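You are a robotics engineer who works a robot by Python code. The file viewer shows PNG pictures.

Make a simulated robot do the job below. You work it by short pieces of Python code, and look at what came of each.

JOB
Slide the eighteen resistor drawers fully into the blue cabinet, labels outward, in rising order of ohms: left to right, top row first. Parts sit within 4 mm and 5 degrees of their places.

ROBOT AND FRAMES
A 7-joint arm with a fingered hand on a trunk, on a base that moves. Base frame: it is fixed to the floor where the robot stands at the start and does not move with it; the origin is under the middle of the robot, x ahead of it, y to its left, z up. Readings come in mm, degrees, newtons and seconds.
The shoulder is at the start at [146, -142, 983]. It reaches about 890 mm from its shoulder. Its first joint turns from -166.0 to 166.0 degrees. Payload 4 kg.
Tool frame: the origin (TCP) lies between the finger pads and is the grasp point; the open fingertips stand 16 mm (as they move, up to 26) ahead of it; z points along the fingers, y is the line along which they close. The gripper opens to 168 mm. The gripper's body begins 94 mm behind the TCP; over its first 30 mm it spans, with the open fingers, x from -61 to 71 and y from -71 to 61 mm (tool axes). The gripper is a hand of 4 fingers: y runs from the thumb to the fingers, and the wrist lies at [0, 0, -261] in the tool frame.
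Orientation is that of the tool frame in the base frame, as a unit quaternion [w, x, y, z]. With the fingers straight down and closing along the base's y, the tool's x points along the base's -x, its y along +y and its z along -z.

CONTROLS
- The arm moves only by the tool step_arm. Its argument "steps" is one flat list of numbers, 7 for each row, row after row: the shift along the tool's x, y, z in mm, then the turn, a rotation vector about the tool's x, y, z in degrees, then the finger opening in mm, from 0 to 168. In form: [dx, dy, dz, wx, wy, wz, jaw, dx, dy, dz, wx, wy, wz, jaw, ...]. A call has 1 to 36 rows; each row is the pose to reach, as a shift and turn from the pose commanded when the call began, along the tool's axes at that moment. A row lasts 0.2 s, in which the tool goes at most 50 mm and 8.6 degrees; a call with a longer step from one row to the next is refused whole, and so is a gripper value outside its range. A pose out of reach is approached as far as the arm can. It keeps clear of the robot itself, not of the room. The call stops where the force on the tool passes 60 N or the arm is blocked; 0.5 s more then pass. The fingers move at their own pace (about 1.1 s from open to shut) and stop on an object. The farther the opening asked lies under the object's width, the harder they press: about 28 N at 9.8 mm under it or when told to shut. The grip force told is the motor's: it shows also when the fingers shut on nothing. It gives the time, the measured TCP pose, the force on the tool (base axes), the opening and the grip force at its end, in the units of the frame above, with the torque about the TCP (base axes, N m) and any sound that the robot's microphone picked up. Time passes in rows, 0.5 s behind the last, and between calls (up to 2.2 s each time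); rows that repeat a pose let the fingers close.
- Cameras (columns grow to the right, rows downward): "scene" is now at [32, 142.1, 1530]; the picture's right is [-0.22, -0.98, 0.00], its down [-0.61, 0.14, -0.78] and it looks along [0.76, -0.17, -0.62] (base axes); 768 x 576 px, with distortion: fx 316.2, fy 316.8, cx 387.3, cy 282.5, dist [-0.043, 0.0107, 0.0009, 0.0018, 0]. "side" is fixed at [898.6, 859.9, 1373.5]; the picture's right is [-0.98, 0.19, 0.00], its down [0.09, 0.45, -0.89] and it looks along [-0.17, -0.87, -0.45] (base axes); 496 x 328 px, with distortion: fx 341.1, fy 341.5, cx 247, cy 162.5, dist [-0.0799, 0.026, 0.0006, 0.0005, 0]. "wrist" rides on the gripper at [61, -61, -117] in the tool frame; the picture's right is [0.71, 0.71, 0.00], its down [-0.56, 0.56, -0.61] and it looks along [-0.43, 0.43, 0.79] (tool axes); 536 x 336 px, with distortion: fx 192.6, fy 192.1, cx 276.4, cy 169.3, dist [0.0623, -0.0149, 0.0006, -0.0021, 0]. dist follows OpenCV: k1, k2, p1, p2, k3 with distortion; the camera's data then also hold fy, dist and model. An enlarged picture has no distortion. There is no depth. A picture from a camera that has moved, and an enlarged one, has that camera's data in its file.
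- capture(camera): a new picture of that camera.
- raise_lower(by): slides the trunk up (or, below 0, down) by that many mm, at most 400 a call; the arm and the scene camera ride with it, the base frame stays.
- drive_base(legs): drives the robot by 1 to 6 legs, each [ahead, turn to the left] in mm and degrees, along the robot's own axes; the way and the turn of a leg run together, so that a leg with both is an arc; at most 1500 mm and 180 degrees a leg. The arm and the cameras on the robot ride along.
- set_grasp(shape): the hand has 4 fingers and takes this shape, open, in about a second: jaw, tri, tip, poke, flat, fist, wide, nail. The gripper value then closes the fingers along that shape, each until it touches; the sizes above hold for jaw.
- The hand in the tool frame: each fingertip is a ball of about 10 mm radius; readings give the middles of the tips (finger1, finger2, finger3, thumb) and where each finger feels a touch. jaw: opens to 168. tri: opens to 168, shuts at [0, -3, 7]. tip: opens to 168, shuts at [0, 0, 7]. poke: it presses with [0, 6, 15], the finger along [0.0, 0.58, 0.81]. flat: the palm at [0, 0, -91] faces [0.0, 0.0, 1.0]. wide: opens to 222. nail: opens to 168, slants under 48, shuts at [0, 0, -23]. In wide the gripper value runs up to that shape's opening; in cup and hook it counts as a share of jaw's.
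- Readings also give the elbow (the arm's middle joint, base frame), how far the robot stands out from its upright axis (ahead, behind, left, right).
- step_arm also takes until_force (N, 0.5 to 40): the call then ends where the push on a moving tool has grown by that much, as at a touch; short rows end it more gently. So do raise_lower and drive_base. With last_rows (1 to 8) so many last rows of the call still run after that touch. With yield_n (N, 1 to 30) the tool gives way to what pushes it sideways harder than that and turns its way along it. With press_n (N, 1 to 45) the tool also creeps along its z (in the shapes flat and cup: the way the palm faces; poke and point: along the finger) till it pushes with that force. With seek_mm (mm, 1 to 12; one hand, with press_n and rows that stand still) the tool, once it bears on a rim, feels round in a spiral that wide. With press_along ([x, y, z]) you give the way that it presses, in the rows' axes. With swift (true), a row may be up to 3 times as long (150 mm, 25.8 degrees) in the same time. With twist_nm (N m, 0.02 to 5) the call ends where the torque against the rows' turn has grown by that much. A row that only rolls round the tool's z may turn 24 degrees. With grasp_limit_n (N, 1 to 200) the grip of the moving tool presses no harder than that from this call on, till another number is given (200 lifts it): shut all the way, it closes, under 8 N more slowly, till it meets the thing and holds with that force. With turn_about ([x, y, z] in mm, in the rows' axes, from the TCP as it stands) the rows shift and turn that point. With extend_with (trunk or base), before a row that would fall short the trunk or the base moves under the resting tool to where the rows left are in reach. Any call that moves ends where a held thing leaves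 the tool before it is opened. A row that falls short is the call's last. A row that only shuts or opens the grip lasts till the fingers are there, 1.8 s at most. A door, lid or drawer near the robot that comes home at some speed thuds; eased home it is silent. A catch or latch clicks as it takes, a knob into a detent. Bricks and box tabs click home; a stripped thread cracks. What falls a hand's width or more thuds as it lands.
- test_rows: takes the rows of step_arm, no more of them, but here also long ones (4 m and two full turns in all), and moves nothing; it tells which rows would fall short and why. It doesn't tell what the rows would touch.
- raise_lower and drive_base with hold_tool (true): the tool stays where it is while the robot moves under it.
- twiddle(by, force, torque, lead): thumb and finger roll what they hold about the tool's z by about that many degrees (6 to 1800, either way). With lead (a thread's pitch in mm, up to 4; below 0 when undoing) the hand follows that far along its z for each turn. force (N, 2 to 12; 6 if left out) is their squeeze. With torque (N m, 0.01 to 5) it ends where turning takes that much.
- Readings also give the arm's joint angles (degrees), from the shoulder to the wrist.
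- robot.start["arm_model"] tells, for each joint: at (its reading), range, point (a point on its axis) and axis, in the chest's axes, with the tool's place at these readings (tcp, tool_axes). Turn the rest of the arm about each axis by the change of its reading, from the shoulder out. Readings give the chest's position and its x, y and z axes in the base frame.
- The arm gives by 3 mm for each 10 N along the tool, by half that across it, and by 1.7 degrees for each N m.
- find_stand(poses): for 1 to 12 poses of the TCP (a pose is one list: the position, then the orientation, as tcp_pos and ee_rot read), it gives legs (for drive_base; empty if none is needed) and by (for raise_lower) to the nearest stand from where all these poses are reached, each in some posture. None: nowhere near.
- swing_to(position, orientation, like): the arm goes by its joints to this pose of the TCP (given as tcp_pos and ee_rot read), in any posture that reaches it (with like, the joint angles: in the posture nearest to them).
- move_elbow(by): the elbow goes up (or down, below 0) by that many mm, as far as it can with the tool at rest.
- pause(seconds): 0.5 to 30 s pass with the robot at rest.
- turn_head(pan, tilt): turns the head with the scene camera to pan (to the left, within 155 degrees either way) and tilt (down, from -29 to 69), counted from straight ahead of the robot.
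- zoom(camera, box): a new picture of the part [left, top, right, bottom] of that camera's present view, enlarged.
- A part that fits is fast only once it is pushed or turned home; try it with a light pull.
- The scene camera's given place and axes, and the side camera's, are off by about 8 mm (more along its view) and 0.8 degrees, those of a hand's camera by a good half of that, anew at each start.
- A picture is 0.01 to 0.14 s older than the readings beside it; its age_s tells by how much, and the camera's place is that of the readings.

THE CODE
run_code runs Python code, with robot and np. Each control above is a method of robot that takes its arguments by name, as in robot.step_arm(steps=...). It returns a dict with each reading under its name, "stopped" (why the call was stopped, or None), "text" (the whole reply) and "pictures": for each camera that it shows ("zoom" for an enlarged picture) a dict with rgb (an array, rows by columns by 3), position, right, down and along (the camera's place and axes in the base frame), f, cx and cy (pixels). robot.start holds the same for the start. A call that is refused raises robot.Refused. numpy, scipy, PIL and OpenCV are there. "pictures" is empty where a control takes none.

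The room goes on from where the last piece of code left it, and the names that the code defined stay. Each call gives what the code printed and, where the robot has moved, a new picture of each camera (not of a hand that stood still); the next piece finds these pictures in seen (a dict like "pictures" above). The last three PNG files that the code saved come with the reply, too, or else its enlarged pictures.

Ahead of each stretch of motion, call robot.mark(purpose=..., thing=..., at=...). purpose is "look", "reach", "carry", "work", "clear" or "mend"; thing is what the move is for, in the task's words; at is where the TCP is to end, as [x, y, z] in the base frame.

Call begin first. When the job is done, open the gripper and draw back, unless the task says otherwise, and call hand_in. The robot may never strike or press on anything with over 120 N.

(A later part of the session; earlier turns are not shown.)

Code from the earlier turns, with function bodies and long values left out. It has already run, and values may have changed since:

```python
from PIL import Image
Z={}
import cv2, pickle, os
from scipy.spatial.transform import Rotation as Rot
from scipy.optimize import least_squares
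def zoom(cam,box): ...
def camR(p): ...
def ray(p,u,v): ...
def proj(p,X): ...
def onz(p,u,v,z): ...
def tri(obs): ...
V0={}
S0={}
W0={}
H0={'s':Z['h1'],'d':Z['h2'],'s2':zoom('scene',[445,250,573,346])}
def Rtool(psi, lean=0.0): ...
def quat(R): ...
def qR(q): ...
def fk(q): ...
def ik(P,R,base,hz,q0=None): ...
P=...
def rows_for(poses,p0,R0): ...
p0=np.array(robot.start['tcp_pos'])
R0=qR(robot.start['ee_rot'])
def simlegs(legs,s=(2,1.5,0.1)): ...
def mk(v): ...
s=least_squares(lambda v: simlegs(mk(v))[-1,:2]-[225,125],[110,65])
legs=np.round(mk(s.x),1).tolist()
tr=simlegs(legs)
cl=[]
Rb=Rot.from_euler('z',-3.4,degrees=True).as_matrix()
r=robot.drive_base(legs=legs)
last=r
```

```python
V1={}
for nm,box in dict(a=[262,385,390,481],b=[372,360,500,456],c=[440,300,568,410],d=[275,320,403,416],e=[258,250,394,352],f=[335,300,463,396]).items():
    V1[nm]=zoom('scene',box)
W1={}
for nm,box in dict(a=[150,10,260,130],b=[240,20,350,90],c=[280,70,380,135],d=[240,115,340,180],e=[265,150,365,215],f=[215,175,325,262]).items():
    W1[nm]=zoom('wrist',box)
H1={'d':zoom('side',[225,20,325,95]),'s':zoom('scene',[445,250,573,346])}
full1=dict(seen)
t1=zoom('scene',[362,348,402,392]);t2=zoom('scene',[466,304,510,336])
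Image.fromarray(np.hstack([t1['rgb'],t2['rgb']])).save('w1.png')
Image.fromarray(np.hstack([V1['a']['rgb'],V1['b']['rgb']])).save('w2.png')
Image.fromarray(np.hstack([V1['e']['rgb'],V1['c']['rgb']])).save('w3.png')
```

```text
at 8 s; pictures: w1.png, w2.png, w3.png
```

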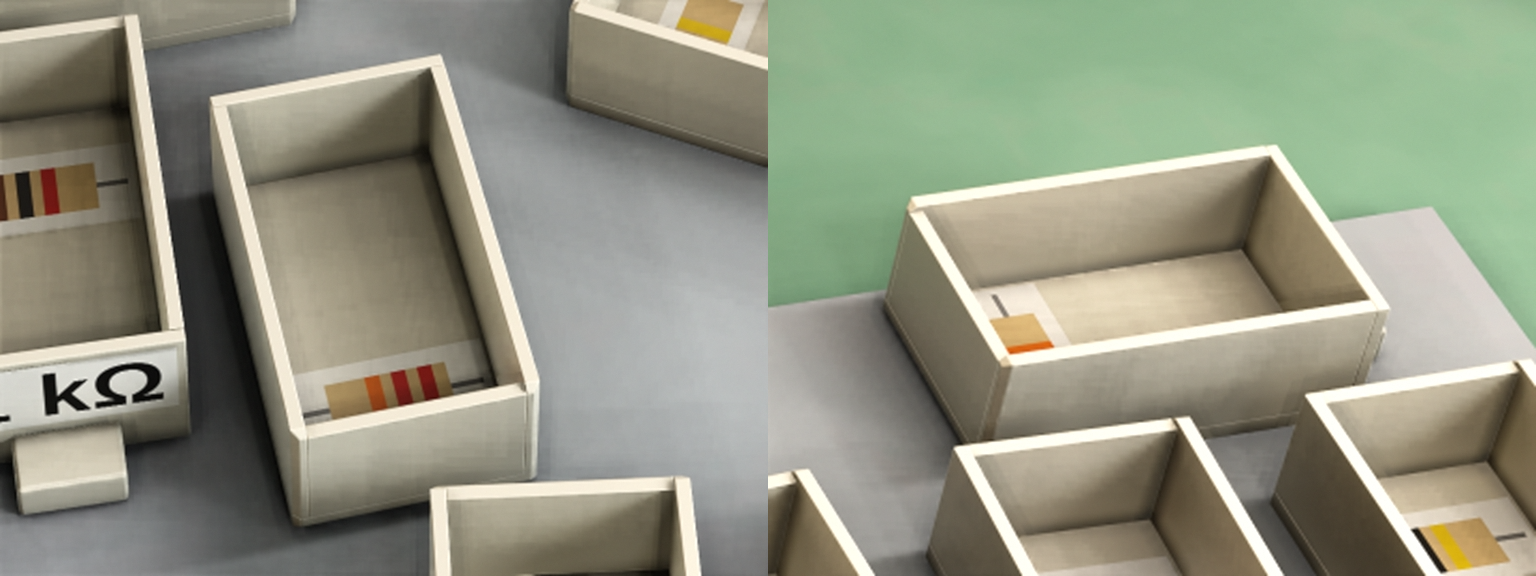

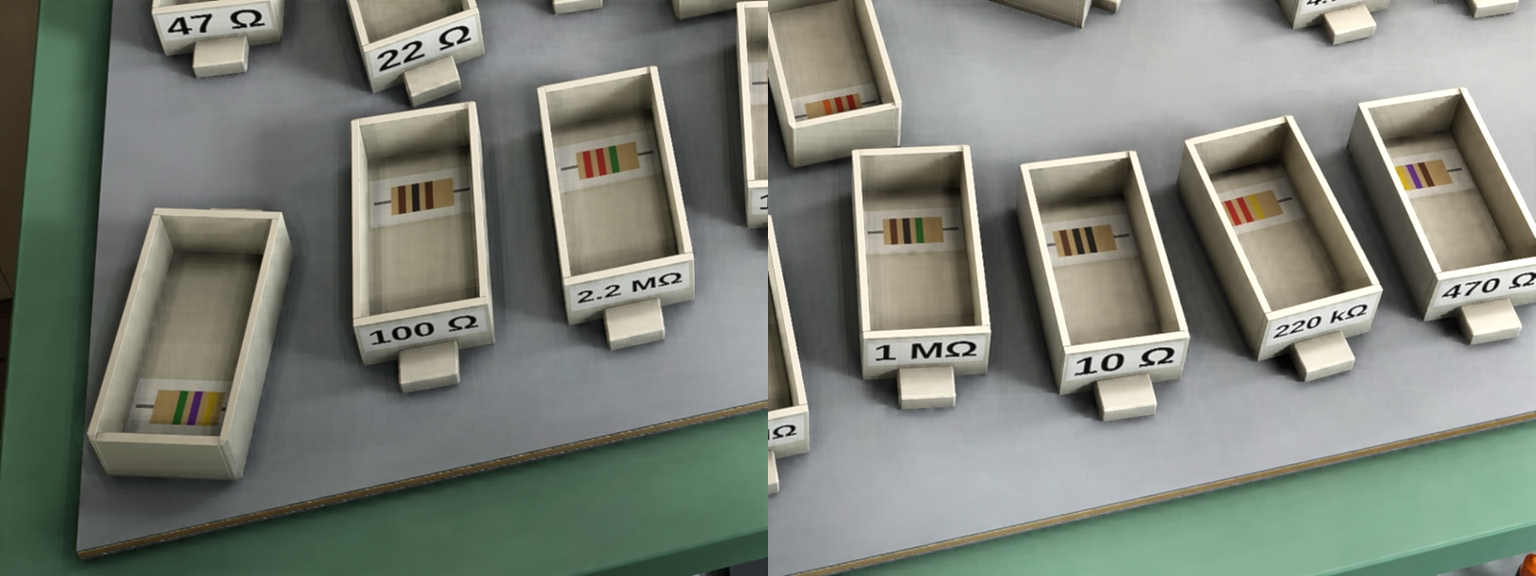

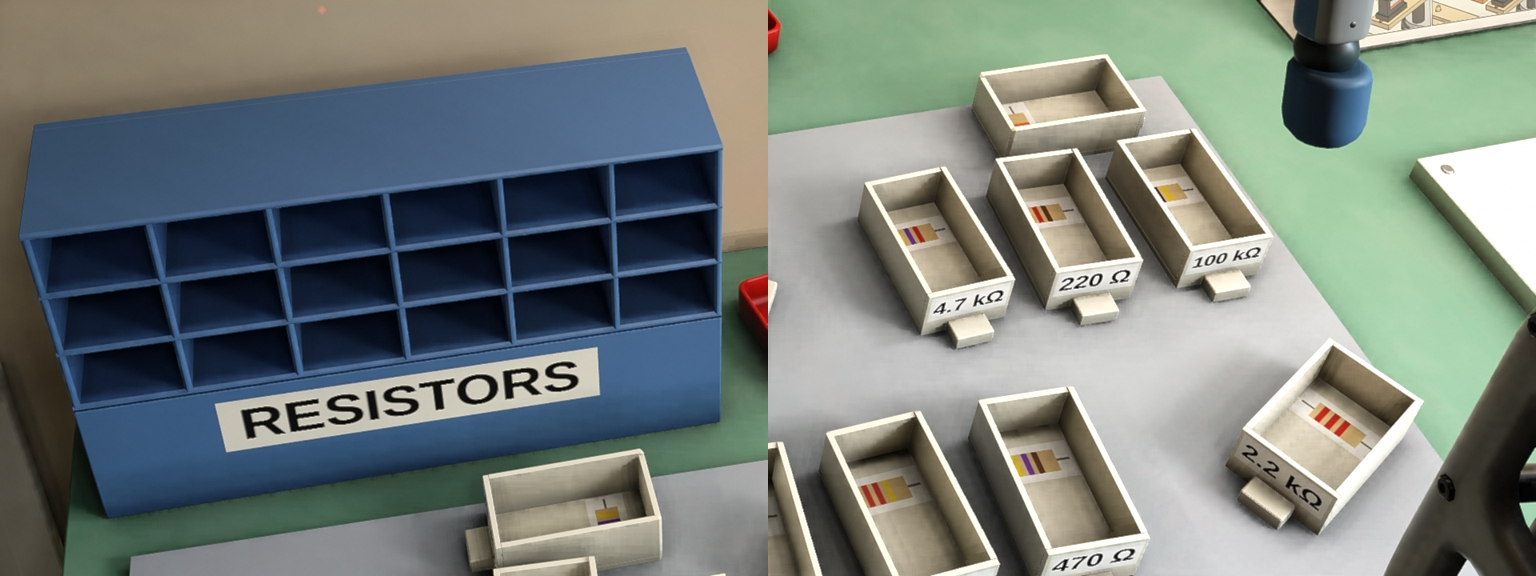

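```python
Image.fromarray(np.hstack([V1['d']['rgb'],V1['f']['rgb']])).save('w1.png')
def tile(ims,n):
    h=max(i.shape[0] for i in ims);w=max(i.shape[1] for i in ims);m=(len(ims)+n-1)//n
    o=np.zeros((h*m,w*n,3),np.uint8)
    for k,i in enumerate(ims): o[(k//n)*h:(k//n)*h+i.shape[0],(k%n)*w:(k%n)*w+i.shape[1]]=i
    return o
Image.fromarray(tile([W1[k]['rgb'] for k in 'abcdef'],3)).save('w2.png')
Image.fromarray(tile([H0['s2']['rgb'],H1['s']['rgb'],H0['d']['rgb'],H1['d']['rgb']],2)).save('w3.png')
```

```text
at 8 s; pictures: w1.png, w2.png, w3.png
```

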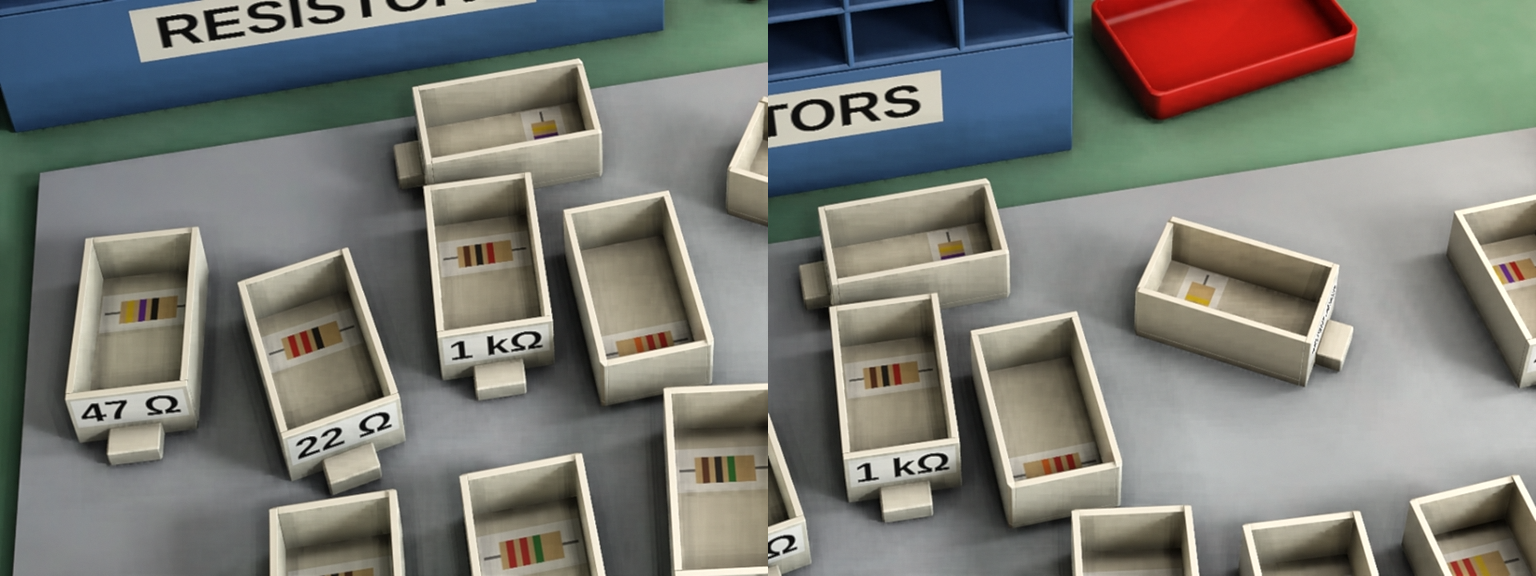

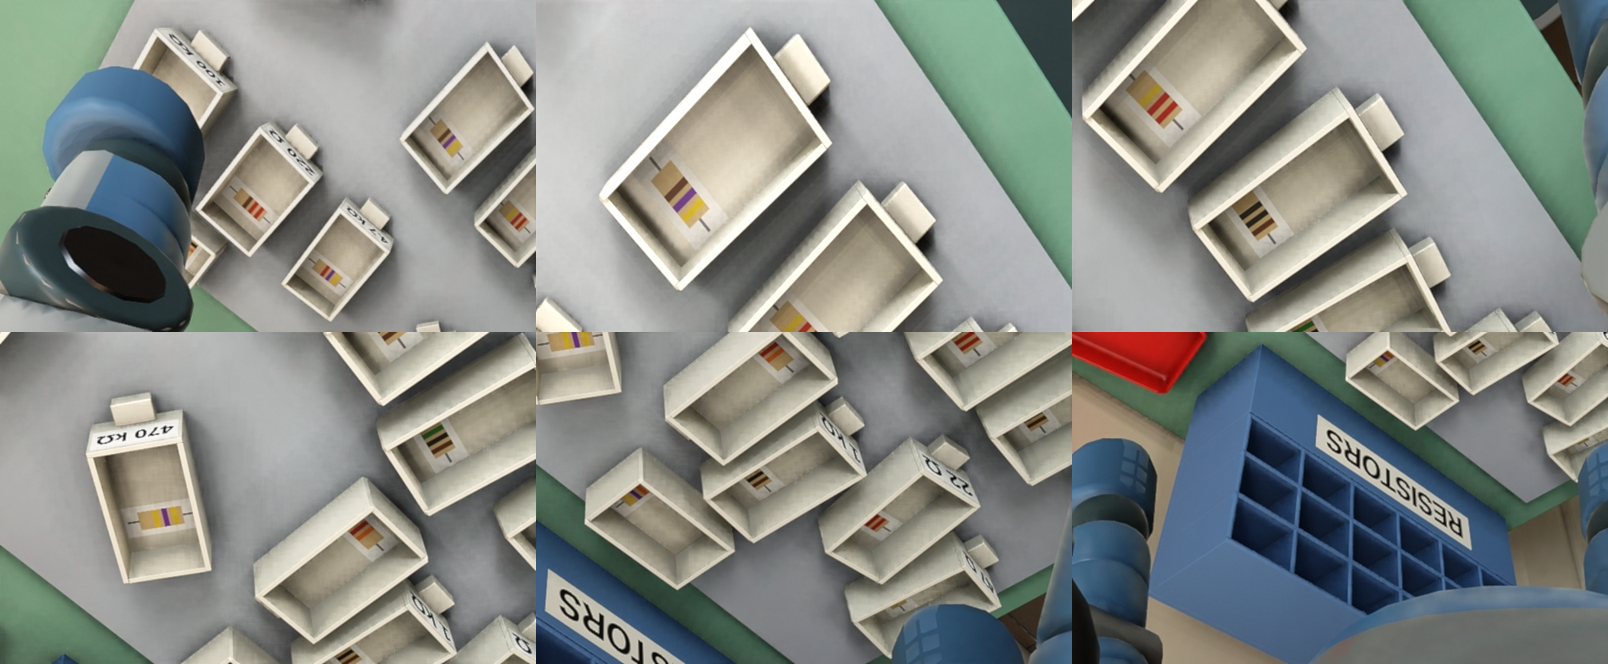

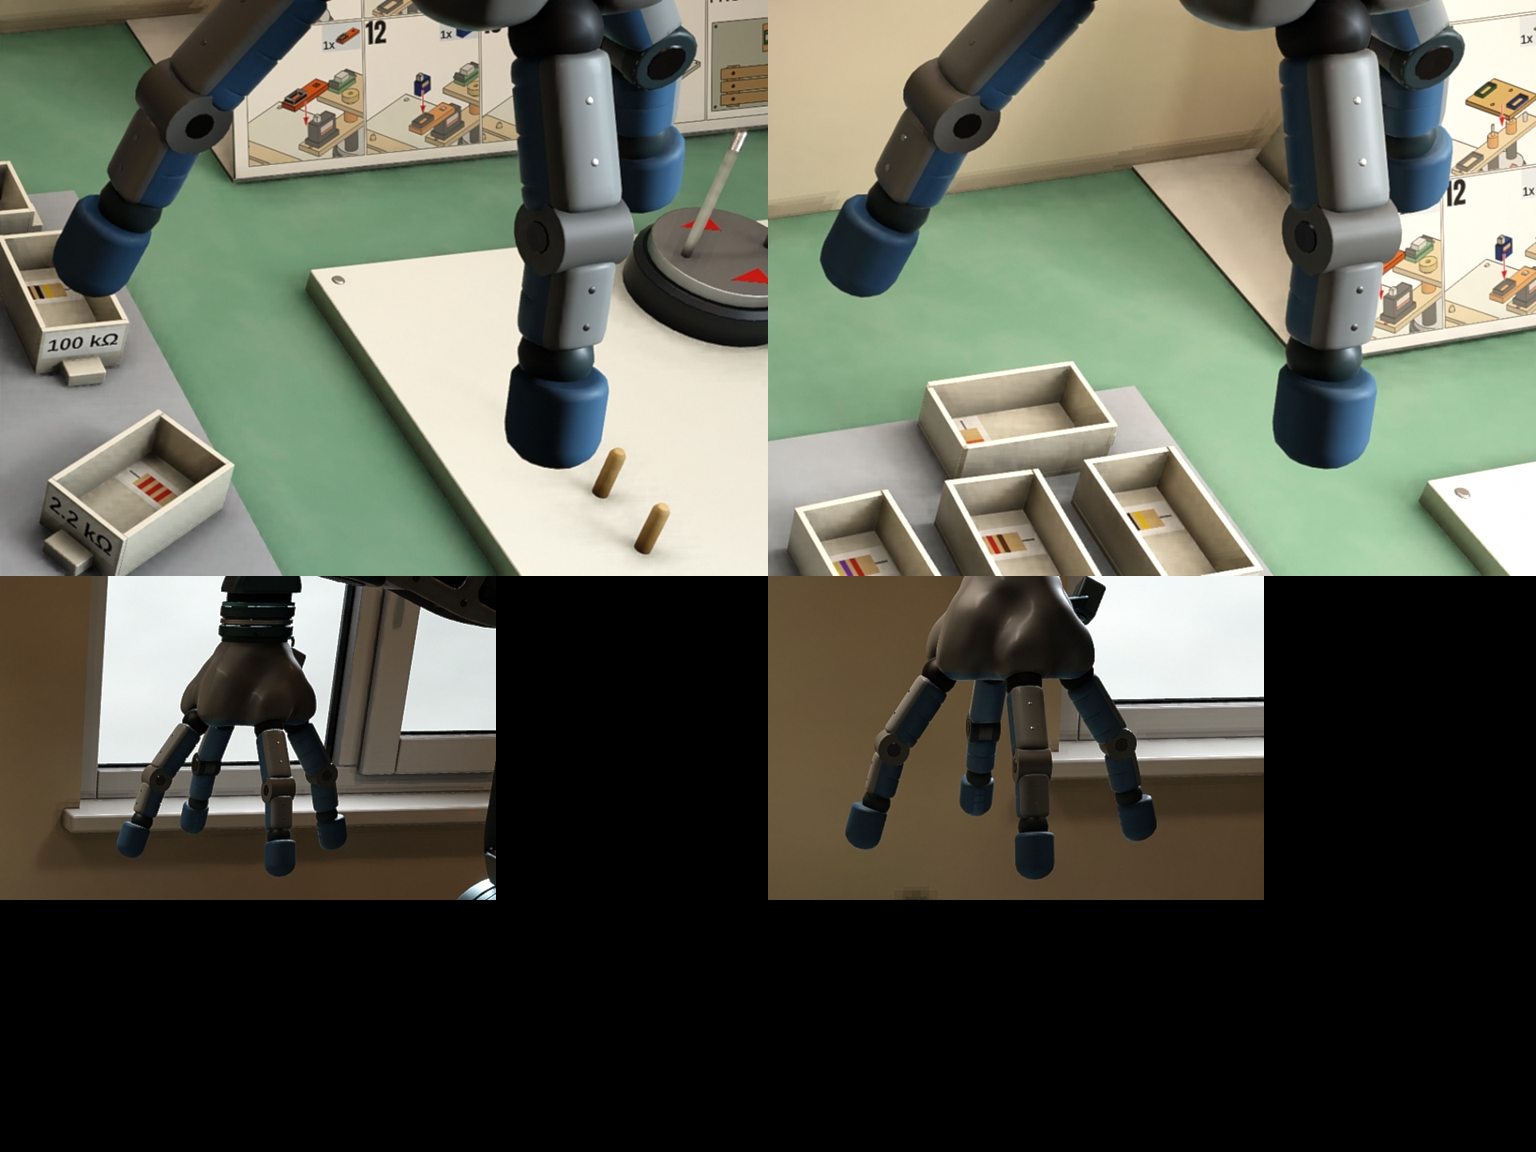

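```python
names=['10','22','47','100','220','470','1k','2.2k','4.7k','10k','22k','47k','100k','220k','470k','1M','2.2M','4.7M']
for grp,cam,st in [(V0,'scene',0),(V1,'scene',1),(S0,'side',None),(W0,'wrist',0),(W1,'wrist',1)]:
    for p in grp.values(): p['cam']=cam;p['st']=st
for k in ('s1','s2','s3','h1','a'): Z[k]['cam']='scene';Z[k]['st']=0
for k in ('d1','d2','d3','h2'): Z[k]['cam']='side';Z[k]['st']=None
H0['s2'].update(cam='scene',st=0);H1['s'].update(cam='scene',st=1);H1['d'].update(cam='side',st=None)
DO=[(V1['a'],'4.7M',[(283,212),(154,209),(87,434),(235,444)]),(V1['a'],'100',[(353,319),(487,296),(475,101),(351,119)]),(V1['a'],'2.2M',[(563,279),(692,253),(656,66),(537,87)]),
(V1['b'],'1M',[(93,331),(222,326),(201,145),(84,150)]),(V1['b'],'10',[(293,348),(422,333),(367,151),(253,164)]),(V1['b'],'220k',[(501,315),(614,287),(523,115),(415,139)]),
(V1['c'],'470',[(284,550),(379,534),(303,386),(209,400)]),(V1['c'],'4.7k',[(163,293),(246,277),(177,167),(97,182)]),(V1['c'],'220',[(289,273),(374,259),(309,148),(228,158)]),
(V1['c'],'100k',[(421,251),(503,235),(426,128),(349,139)]),(V1['c'],'2.2k',[(475,428),(569,495),(655,400),(564,340)]),(V1['c'],'10k',[(376,111),(339,55),(212,73),(246,131)][::1]),
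(V1['d'],'47',[(66,396),(187,386),(199,227),(85,238)]),(V1['d'],'22',[(283,433),(401,398),(347,248),(238,282)]),(V1['d'],'1k',[(440,333),(551,320),(530,172),(423,185)]),
(V1['d'],'22k',[(669,191),(564,209),(603,366),(713,345)]),(V1['d'],'47k',[(413,87),(424,164),(601,132),(582,59)]),(V1['f'],'470k',[(543,341),(571,265),(404,218),(368,289)]),
(W1['b'],'470',[(294,144),(214,36),(64,197),(144,290)]),(W1['d'],'470k',[(181,112),(87,121),(124,252),(211,239)]),(W1['a'],'4.7k',[(389,250),(340,210),(282,283),(330,321)]),
(W1['a'],'220',[(314,178),(263,133),(196,211),(248,255)]),(W1['c'],'10',[(335,194),(273,103),(120,226),(178,301)]),(W1['e'],'47k',[(141,257),(197,219),(105,150),(49,192)]),
(Z['s1'],'47',[(185,241),(257,237),(283,157),(213,160)]),(Z['d1'],'47',[(220,205),(215,160),(115,164),(113,209)]),
(Z['s2'],'2.2k',[(504,342),(573,396),(668,329),(603,281)]),(Z['d2'],'2.2k',[(307,69),(343,58),(295,33),(260,42)]),
(Z['s2'],'470',[(308,423),(398,414),(366,306),(280,313)]),(Z['a'],'100',[(107,335),(260,325),(286,141),(141,154)]),
(Z['d1'],'4.7M',[(325,148),(325,190),(436,202),(427,155)]),(Z['d2'],'470k',[(208,184),(158,171),(110,219),(161,233)])]
CO=[(V1['e'],'TFL',20,239),(V1['e'],'TFR',722,148),(V1['e'],'TBR',686,48),(V1['e'],'TBL',34,125),(V1['e'],'BFL',107,516),(V1['e'],'BFR',720,421),
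(W1['f'],'TFR',156,207),(W1['f'],'TBR',79,262),(W1['f'],'BFR',191,13),
(Z['s3'],'TFL',60,219),(Z['s3'],'TBL',90,138),(Z['s3'],'TFR',683,172),(Z['s3'],'TBR',673,96),(Z['s3'],'BFL',150,495),(Z['s3'],'BFR',705,441),
(Z['d3'],'TFL',239,176),(Z['d3'],'TBL',138,183),(Z['d3'],'TFR',262,20),(Z['d3'],'TBR',196,23),(Z['d3'],'BFL',259,318)]
st0=robot.start;st1=last
def tipw(st,i): return np.array(st['tcp_pos'])+qR(st['ee_rot'])@np.array(st['fingertips'][i])
# pad centres (about 4 mm above ball centre, fitted as hoff)
HO=[(H0['s2'],st0,1,102,246),(H0['s2'],st0,0,556,417),(H1['s'],st1,1,101,246),(H1['s'],st1,0,556,417),
(H0['d'],st0,2,132,263),(H0['d'],st0,3,194,242),(H0['d'],st0,1,280,282),(H0['d'],st0,0,331,256),
(H1['d'],st1,2,98,248),(H1['d'],st1,3,208,221),(H1['d'],st1,1,266,279),(H1['d'],st1,0,368,241)]
class Par:
    def __init__(s): s.v={};s.sig={};s.mu={}
    def add(s,k,v,sig=None): s.v[k]=np.array(v,float);s.mu[k]=s.v[k].copy();s.sig[k]=None if sig is None else np.ones(len(s.v[k]))*sig
    def solve(s,keys,fun,**kw):
        def setx(x):
            i=0
            for k in keys: n=len(s.v[k]);s.v[k]=x[i:i+n].copy();i+=n
        def f(x):
            setx(x);return np.concatenate([fun()]+[(s.v[k]-s.mu[k])/s.sig[k] for k in keys if s.sig[k] is not None])
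        r=least_squares(f,np.concatenate([s.v[k] for k in keys]),**kw);setx(r.x);return r
G=Par();g=G.v
G.add('scene',[0]*6,np.array([5,5,8,.6,.6,.6]));G.add('side',[0]*6,np.array([5,5,8,.6,.6,.6]));G.add('wrist',[0]*6,np.array([3,3,5,.35,.35,.35]))
for k in ('scene0','scene1','wrist0','wrist1'): G.add(k,[0]*6,np.array([.5,.5,.5,.05,.05,.05]))
G.add('dim',[49,84,34,3]);G.add('zr',[838]);G.add('cab',[950,245,-3.2,335,90,995,797]);G.add('hoff',[-3],2)
def cor(p):
    c=g[p['cam']].copy()
    k=p['cam']+str(p.get('st'))
    if k in g: c=c+g[k]
    R=camR(p);R2=Rot.from_rotvec(np.radians(c[3:])).as_matrix()@R
    q={a:p[a] for a in ('f','cx','cy','fy','dist','rgb') if a in p};q.update(position=p['position']+R.T@c[:3],right=R2[0],down=R2[1],along=R2[2]);return q
def Rz(a): a=np.radians(a);return np.array([[np.cos(a),-np.sin(a),0],[np.sin(a),np.cos(a),0],[0,0,1]])
def dpts(n,L):  # drawer frame: origin front-top-centre (outer face), x to the rear, y left
    x,y,a=g['d'+n];return np.atleast_2d(L)@Rz(a).T+[x,y,g['zr'][0]]
def rimL(): W,L=g['dim'][:2];return np.array([[0,W/2,0],[0,-W/2,0],[L,-W/2,0],[L,W/2,0]])
def cpts(L): x,y,a=g['cab'][:3];return np.atleast_2d(L)@Rz(a).T+[x,y,0]
def ccorner(k):
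    _,_,_,W,D,zt,zb=g['cab'];return cpts([0 if k[1]=='F' else D,W/2 if k[2]=='L' else -W/2,zt if k[0]=='T' else zb])
for p,n,c in DO:
    if 'd'+n not in g:
        X=np.array([onz(p,u,v,838) for u,v in c]);f_=X[:2].mean(0);d=X[2:].mean(0)-f_;G.add('d'+n,[f_[0],f_[1],np.degrees(np.arctan2(d[1],d[0]))])
def resH():
    return np.concatenate([(proj(cor(p),tipw(st,i)+[0,0,-g['hoff'][0]])-[u,v]).ravel()/2.5 for p,st,i,u,v in HO])
def res():
    o=[(proj(cor(p),dpts(n,rimL()))-c).ravel()/1.2 for p,n,c in DO]+[(proj(cor(p),ccorner(k))-[u,v]).ravel()/1.2 for p,k,u,v in CO]+[resH()]
    return np.concatenate(o)
r=G.solve(list(g),res,loss='soft_l1')
np.set_printoptions(precision=2)
for k in g: print(k,g[k])
for p,n,c in DO: print(n,p['cam'],np.abs(proj(cor(p),dpts(n,rimL()))-c).max().round(1),end='; ')
print([np.abs(proj(cor(p),ccorner(k))-[u,v]).max().round(1).item() for p,k,u,v in CO]);print(resH()*2.5)
```

```text
scene [ 1.4   5.49  0.59 -0.15 -0.73  0.22]
side [ 4.05  2.15  4.28 -0.79 -0.08  0.  ]
wrist [-2.28  1.55 -2.19 -0.72  0.17  0.15]
scene0 [-0.17 -0.08  0.21 -0.01  0.03  0.01]
scene1 [ 0.19  0.12 -0.21  0.01 -0.03 -0.01]
wrist0 [-0. -0.  0.  0. -0.  0.]
wrist1 [-0.05  0.04 -0.02 -0.01  0.    0.  ]
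dim [ 49.23  82.43 -24.85  -3.32]
zr [839.74]
cab [943.8  231.17  -3.45 334.18  89.81 995.01 800.73]
hoff [-3.25]
d4.7M [663.61 350.96 162.01]
d100 [603.84 281.31  -6.28]
d2.2M [598.52 203.47  -4.31]
d1M [613.   126.73 -13.39]
d10 [587.04  52.78  -8.09]
d220k [581.   -28.71  -0.95]
d470 [ 575.71 -101.18   -5.99]
d4.7k [ 723.98 -116.2    -1.15]
d220 [ 718.39 -188.95   -6.21]
d100k [ 713.04 -266.23   -4.52]
d2.2k [ 588.05 -212.69  -66.05]
d10k [ 837.59 -278.76   85.1 ]
d47 [757.72 348.15  -8.5 ]
d22 [720.96 263.53   6.67]
d1k [746.62 193.82  -6.27]
d22k [796.81 125.94 177.28]
d47k [868.33 204.12 -92.39]
d470k [771.41 -10.32  52.73]
4.7M scene 7.2; 100 scene 3.4; 2.2M scene 2.4; 1M scene 2.7; 10 scene 4.9; 220k scene 2.0; 470 scene 4.6; 4.7k scene 3.2; 220 scene 1.8; 100k scene 2.0; 2.2k scene 2.2; 10k scene 1.2; 47 scene 2.1; 22 scene 4.1; 1k scene 2.4; 22k scene 4.0; 47k scene 4.0; 470k scene 1.8; 470 wrist 1.8; 470k wrist 5.5; 4.7k wrist 2.2; 220 wrist 5.7; 10 wrist 4.6; 47k wrist 1.8; 47 scene 2.0; 47 side 1.5; 2.2k scene 2.2; 2.2k side 0.8; 470 scene 1.6; 100 scene 3.0; 4.7M side 4.3; 470k side 1.3; [1.8, 1.0, 0.6, 1.1, 1.2, 0.5, 1.1, 4.0, 0.3, 1.2, 0.1, 0.0, 0.5, 0.2, 0.4, 0.7, 1.1, 0.4, 1.0, 0.5]
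[ 1.86  5.09 -1.03 -2.97  1.43  4.06 -1.7  -6.01  2.28  0.31  0.01  0.5   0.18 -0.76  0.25  0.08  0.8   1.87 -0.2  -1.33  0.42 -0.96 -0.36 -0.01]
at 8 s; pictures: none, as the robot has not moved
```

```python
from scipy.ndimage import map_coordinates, gaussian_filter
g['dim'][2:]=[34,3]
def gray(p,s=0.8):
    k='_g%g'%s
    if k not in p: p[k]=gaussian_filter(p['rgb'].astype(float).mean(2),s)
    return p[k]
def search(p,X,T,N,pol,rng_mm,thr=4,rmin=2.5):
    """X points, T tangents, N in-surface normals (3D); pol=+1: brighter toward N, 0 any. returns mask, pixel, pixel normal, mm/px"""
    q=cor(p);u=proj(q,X);t=proj(q,X+T*0.5)-u;t/=np.linalg.norm(t,axis=1)[:,None];n=np.c_[-t[:,1],t[:,0]]
    sg=np.sign(((proj(q,X+N*0.5)-u)*n).sum(1));n*=sg[:,None]
    dep=(X-q['position'])@q['along'];sc=q['f']/dep;rng=np.maximum(rng_mm*sc,rmin);M=int(np.ceil(np.clip(rng.max(),1,60)))+2
    s=np.arange(-M,M+.01,.5);I=gray(p);h,w=I.shape
    prof=0
    for o in (-2,-1,0,1,2):
        P_=u[:,None,:]+s[None,:,None]*n[:,None,:]+o*t[:,None,:];prof=prof+map_coordinates(I,[P_[...,1],P_[...,0]],order=1,mode='nearest')/5
    gr=np.gradient(prof,.5,axis=1);gr=np.abs(gr) if pol==0 else gr*pol
    gw=np.where(np.abs(s)[None]<=rng[:,None],gr,-1);j=np.clip(gw.argmax(1),1,len(s)-2);i=np.arange(len(j))
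    a,b,c=gr[i,j-1],gr[i,j],gr[i,j+1];ok=(b>thr)&(b>=a)&(b>=c)&(u[:,0]>5)&(u[:,0]<w-5)&(u[:,1]>5)&(u[:,1]<h-5)&(dep>0)
    d=s[j]+.5*.5*(a-c)/np.minimum(a-2*b+c,-1e-6)
    return ok,u+d[:,None]*n,n,1/sc
def hitbox(C,X,o,R,lo_,hi_):
    c=(C-o)@R;x=(X-o)@R;d=x-c
    with np.errstate(all='ignore'):
        t0=(lo_-c)/d;t1=(hi_-c)/d
    tn=np.minimum(t0,t1).max(1);tf=np.maximum(t0,t1).min(1);return (tn<tf)&(tn<0.995)&(tf>0)
onmat=list(names)
def occl(C,X,skip=None,cab=True):
    m=np.zeros(len(X),bool);W,L,H,t=g['dim']
    for n in onmat:
        if n!=skip: x,y,a=g['d'+n];m|=hitbox(C,X,np.array([x,y,g['zr'][0]]),Rz(a),np.array([-1,-W/2-1,-H]),np.array([L+1,W/2+1,1]))
    if cab: x,y,a,W,D,zt,zb=g['cab'];m|=hitbox(C,X,np.array([x,y,0]),Rz(a),np.array([0,-W/2,zb]),np.array([D,W/2,zt]))
    return m
def drawer_edges():
    E=[] # fn(dim)->points, tangent, normal, polarity
    s=np.linspace(.1,.9,12)[:,None];s2=np.linspace(.14,.86,8)[:,None]
    for k in (0,1):
        for sy in (1,-1):
            E.append((lambda d,k=k,sy=sy:s*[d[1],0,0]+[0,sy*(d[0]/2-k*d[3]),0],[1,0,0],[0,-sy,0],1-2*k))
        E.append((lambda d,k=k:(s2-.5)*[0,d[0],0]+[k*d[3],0,0],[0,1,0],[1,0,0],1-2*k))
        E.append((lambda d,k=k:(s2-.5)*[0,d[0],0]+[d[1]-k*d[3],0,0],[0,1,0],[-1,0,0],1-2*k))
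    return E
DE=drawer_edges()
def handmask(p,u):
    im=p['rgb'];h,w,_=im.shape;c=im[np.clip(u[:,1].astype(int),0,h-1),np.clip(u[:,0].astype(int),0,w-1)].astype(float)
    return (c[:,2]>c[:,0]+12)|(c.mean(1)<70)
def match_drawers(pics,ns,rng):
    M=[]
    for p in pics:
        q=cor(p);h,w,_=p['rgb'].shape
        for n in ns:
            u=proj(q,dpts(n,rimL()))
            if u[:,0].max()<0 or u[:,0].min()>w or u[:,1].max()<0 or u[:,1].min()>h: continue
            R=Rz(g['d'+n][2]);idx=[];U=[];NN=[];SC=[];i0=0
            for fn,T,N,pol in DE:
                X=dpts(n,fn(g['dim']));ok,uu,nn,sc=search(p,X,R@T,R@N,pol,rng)
                ok&=~occl(q['position'],X,n)&~handmask(p,proj(q,X+R@N*pol*1.5))
                idx+=list(i0+np.where(ok)[0]);U+=list(uu[ok]);NN+=list(nn[ok]);SC+=list(sc[ok]);i0+=len(X)
            if len(idx)>6: M.append((p,n,np.array(idx),np.array(U),np.array(NN),np.array(SC)))
    return M
def resD(M):
    Lp=np.vstack([e[0](g['dim']) for e in DE]);C={};o=[]
    for p,n,idx,U,NN,SC in M:
        if id(p) not in C: C[id(p)]=cor(p)
        o.append(((proj(C[id(p)],dpts(n,Lp[idx]))-U)*NN).sum(1))
    return o
pics=list(V0.values())+list(V1.values())+list(S0.values())+list(W0.values())+list(W1.values())
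def resC(): return np.concatenate([(proj(cor(p),ccorner(k))-[u,v]).ravel()/1.0 for p,k,u,v in CO])
for rng in (2.0,1.2):
    M=match_drawers(pics,names,rng)
    r=G.solve(list(g),lambda:np.concatenate([x/1.5 for x in resD(M)]+[resC(),resH()]),loss='soft_l1',max_nfev=12)
    print(len(M),np.concatenate(resD(M)).std())
for k in g: print(k,g[k])
def overlay(p,segs,col=(255,0,0),im=None):
    q=cor(p);im=p['rgb'].copy() if im is None else im
    for S in segs:
        u=proj(q,S);cv2.polylines(im,[np.round(u*16).astype(np.int32)],False,col,1,cv2.LINE_AA,4)
    return im
def allsegs():
    o=[dpts(n,rimL()[[0,1,2,3,0]]) for n in onmat]+[dpts(n,rimL()[[0,1]]+[0,0,-g['dim'][2]]) for n in onmat]
    return o+[np.vstack([ccorner(k) for k in ('BFL','TFL','TFR','TBR','TBL','TFL','TFR','BFR','BFL')])]
Image.fromarray(tile([overlay(p,allsegs()) for p in (V1['a'],V1['d'],V0['b'],V1['e'])],2)).save('w1.png')
Image.fromarray(tile([overlay(p,allsegs()) for p in (S0['a'],S0['c'],S0['h'],W1['b'],W1['d'],W1['f'])],3)).save('w2.png')
```

```text
164 0.8852371350240195
174 0.6469090081604016
scene [ 3.02  5.05 -0.42 -0.14 -0.55  0.32]
side [ 7.1   0.46 -0.18 -0.65  0.11  0.03]
wrist [ 0.69 -0.14  0.37 -0.37  0.36  0.55]
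scene0 [ 0.23 -0.17  0.13 -0.01  0.01 -0.01]
scene1 [-0.2   0.21 -0.13  0.01 -0.02  0.01]
wrist0 [ 3.08  0.94  2.8  -0.07  0.56  0.09]
wrist1 [-1.4  -0.98 -2.3   0.05 -0.1  -0.06]
dim [   50.11    84.53 -3583.27     3.19]
zr [839.08]
cab [944.15 233.06  -3.31 334.6   90.14 995.21 800.62]
hoff [-3.62]
d4.7M [663.64 352.41 162.18]
d100 [601.85 282.26  -6.14]
d2.2M [596.45 204.06  -3.98]
d1M [611.08 127.39 -12.94]
d10 [586.11  53.69  -7.97]
d220k [580.41 -28.15  -0.96]
d470 [ 575.24 -101.22   -5.95]
d4.7k [ 724.35 -115.44   -0.96]
d220 [ 719.25 -188.29   -5.99]
d100k [ 713.87 -266.45   -4.08]
d2.2k [ 589.08 -211.43  -65.61]
d10k [ 840.71 -279.02   85.73]
d47 [756.39 349.85  -8.  ]
d22 [720.32 264.95   6.71]
d1k [745.61 195.03  -6.01]
d22k [799.27 127.01 177.54]
d47k [869.2  206.78 -92.46]
d470k [772.   -10.24  52.97]
at 8 s; pictures: w1.png, w2.png
```

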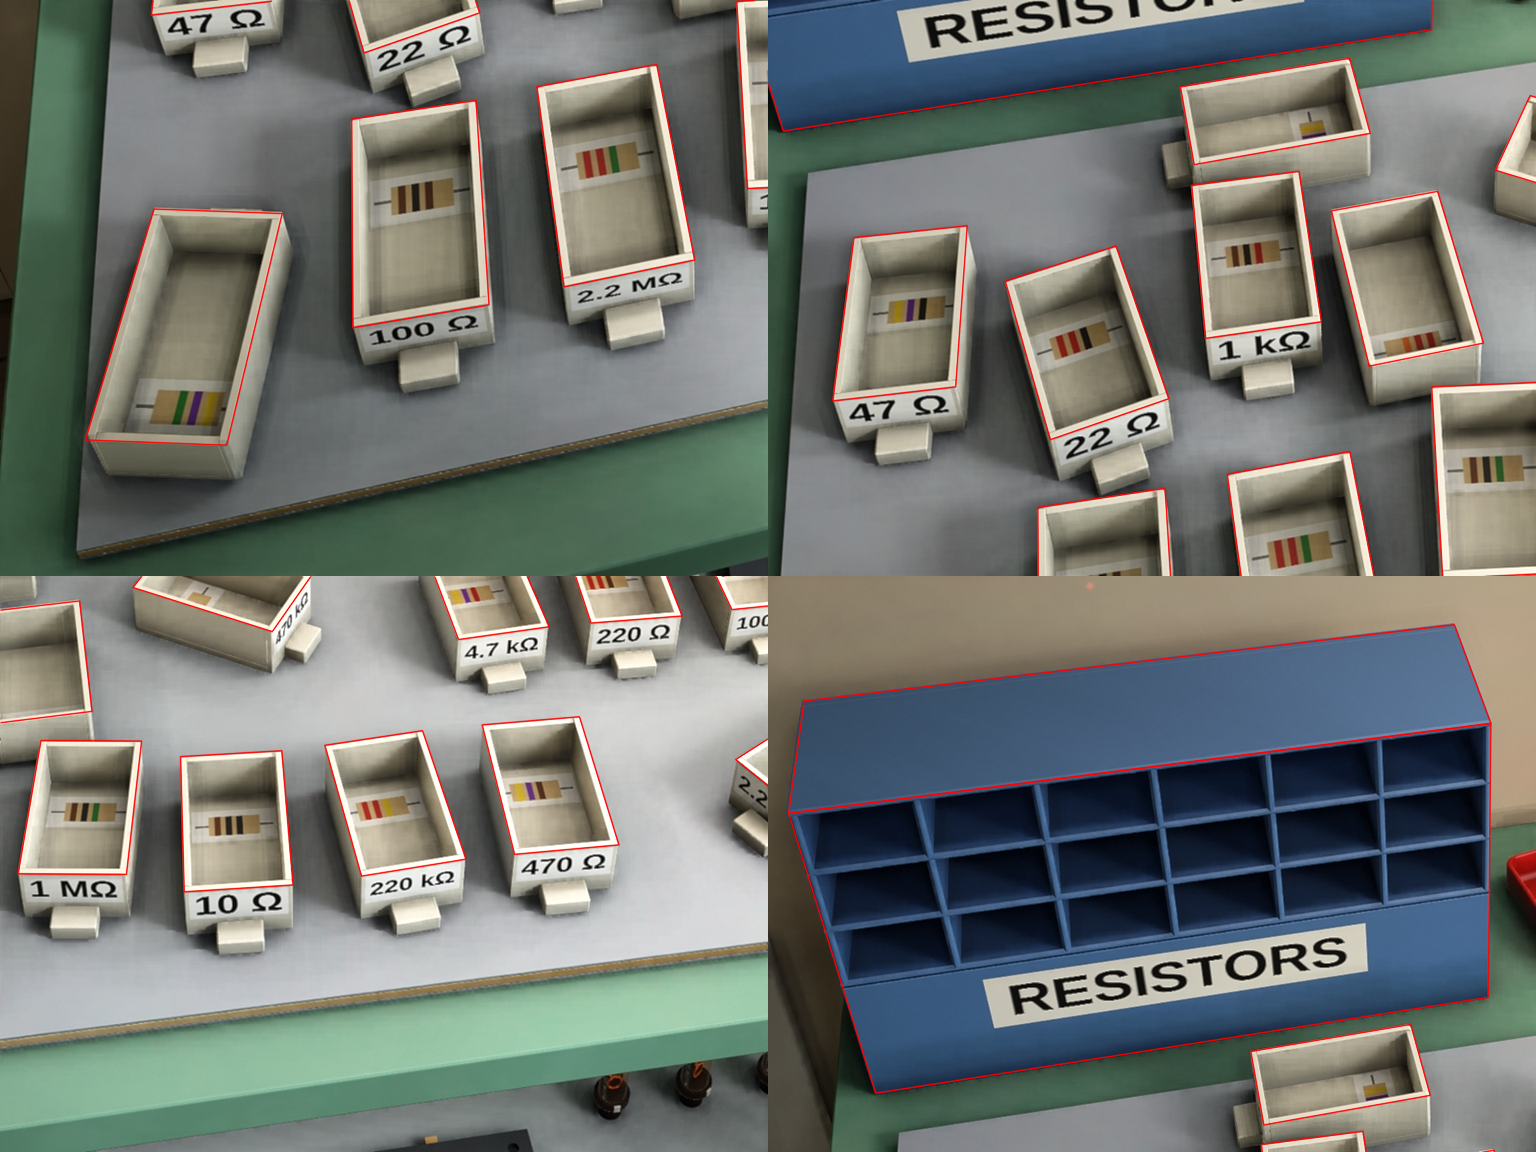

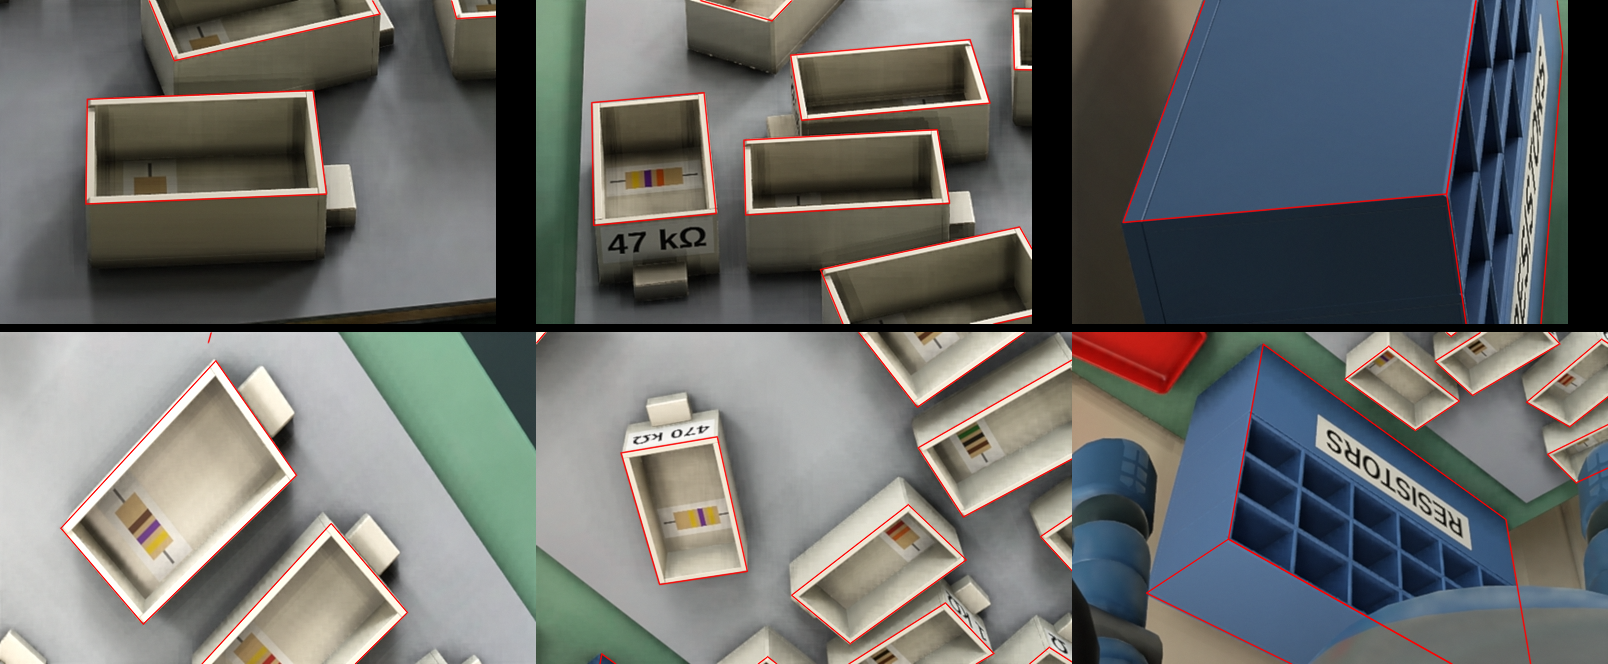

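```python
g['dim'][2]=33
C1={}
for nm,box in dict(l=[262,280,326,328],r=[326,272,390,320]).items():
    C1[nm]=zoom('scene',box);C1[nm].update(cam='scene',st=1)
def dloc(n,X): x,y,a=g['d'+n];return (np.array(X)-[x,y,g['zr'][0]])@Rz(a)
def onplane(p,u,v,o,nrm):
    q=cor(p);d=ray(q,u,v);return q['position']+d*np.dot(o-q['position'],nrm)/np.dot(d,nrm)
def dplane(p,n,u,v,ax,val):
    o=np.zeros(3);o[ax]=val;return dloc(n,onplane(p,u,v,dpts(n,o)[0],Rz(g['d'+n][2])[:,ax]))
print([dplane(S0['a'],'47',u,v,1,25) for u,v in [(323,258),(89,266)]])
print([dplane(V1['a'],'100',u,v,0,0) for u,v in [(362,364),(494,343),(399,349),(457,341)]])
print([dplane(S0['a'],'47',u,v,1,11) for u,v in [(326,208),(356,207),(355,225)]])
Image.fromarray(tile([np.clip(C1[k]['rgb']*1.6,0,255).astype(np.uint8) for k in 'lr'],2)).save('w1.png')
t1=zoom('scene',[316,430,350,456]);t2=zoom('side',[250,268,280,298]);t2.update(cam='side',st=None);t1.update(cam='scene',st=1)
Image.fromarray(tile([t1['rgb'],t2['rgb']],2)).save('w2.png')
```

```text
[array([  0.31,  25.  , -31.74]), array([ 84.23,  25.  , -30.74])]
[array([  0.  ,  25.02, -29.52]), array([ -0.  , -24.79, -30.71]), array([  0.  ,  10.41, -22.69]), array([ -0.  , -11.26, -24.14])]
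[array([ -1.96,  11.  , -22.22]), array([-12.92,  11.  , -22.35]), array([-12.83,  11.  , -31.39])]
at 8 s; pictures: w1.png, w2.png
```

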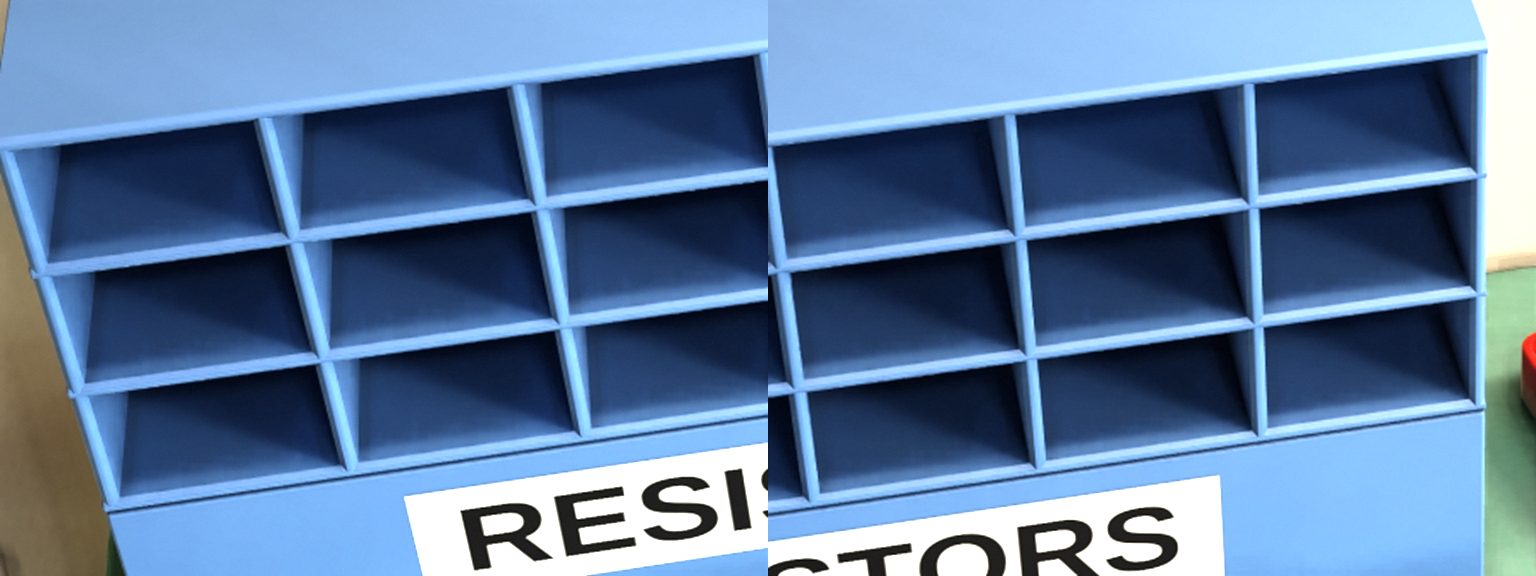

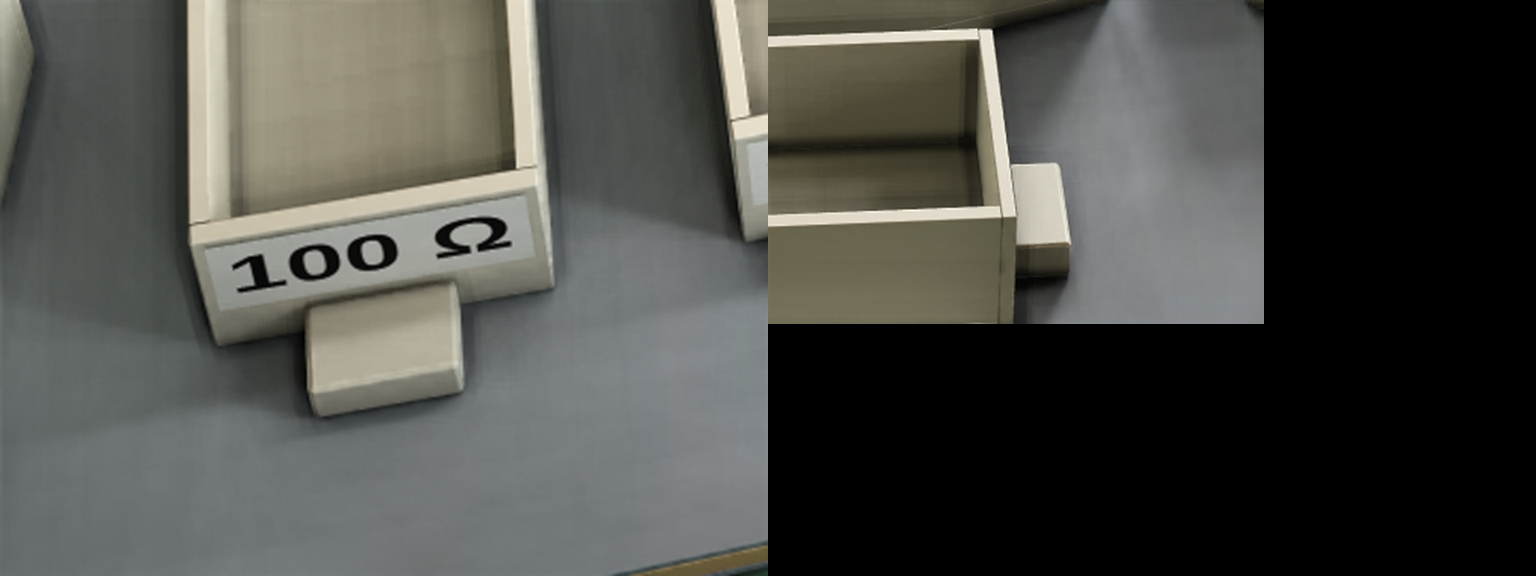

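```python
def cloc(X): x,y,a=g['cab'][:3];return (np.array(X)-[x,y,0])@Rz(a)
def cplane(p,u,v,xv=0): return cloc(onplane(p,u,v,cpts([xv,0,0])[0],Rz(g['cab'][2])[:,0]))
for u,v in [(264,119),(294,238),(323,359),(352,470),(518,86),(541,206),(563,326),(586,436),(33,274),(71,393),(106,509)]: print(cplane(C1['l'],u,v))
for u,v in [(241,116),(253,236),(261,356),(271,468),(481,85),(485,206),(489,325),(493,436),(718,176),(718,295),(717,409)]: print(cplane(C1['r'],u,v))
# rectified views of the face
def rect(p,xv=0,res=5,yr=(175,-175),zr=(1002,865)):
    ys=np.arange(yr[0],yr[1],-1/res);zs=np.arange(zr[0],zr[1],-1/res);Y,Z_=np.meshgrid(ys,zs)
    u=proj(cor(p),cpts(np.c_[np.full(Y.size,xv),Y.ravel(),Z_.ravel()])).reshape(*Y.shape,2).astype(np.float32)
    return cv2.remap(p['rgb'],u[...,0],u[...,1],cv2.INTER_CUBIC),ys,zs
ims=[]
for p in (V1['e'],V0['e'],W1['f']):
    im,ys,zs=rect(p,res=4);ims.append(np.clip(im*1.5,0,255).astype(np.uint8))
Image.fromarray(np.vstack(ims)).save('w1.png')
```

```text
[  0.   110.09 992.64]
[ -0.   110.05 957.3 ]
[ -0.   110.34 919.47]
[ -0.   110.08 882.79]
[  0.    54.61 992.75]
[ -0.    54.69 956.96]
[  0.    55.01 919.29]
[  0.    54.65 882.79]
[ -0.   167.29 957.  ]
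[  0.   167.07 919.86]
[ -0.   167.29 881.74]
[ -0.   -55.7  992.89]
[  0.   -55.99 957.18]
[ -0.   -55.34 919.77]
[  0.   -55.33 882.94]
[  -0.   -111.14  992.95]
[   0.   -110.96  956.84]
[  -0.   -110.78  919.49]
[  -0.   -110.68  882.85]
[  -0.   -167.44  956.46]
[  -0.   -167.73  918.82]
[  -0.   -167.76  880.96]
at 8 s; pictures: w1.png
```

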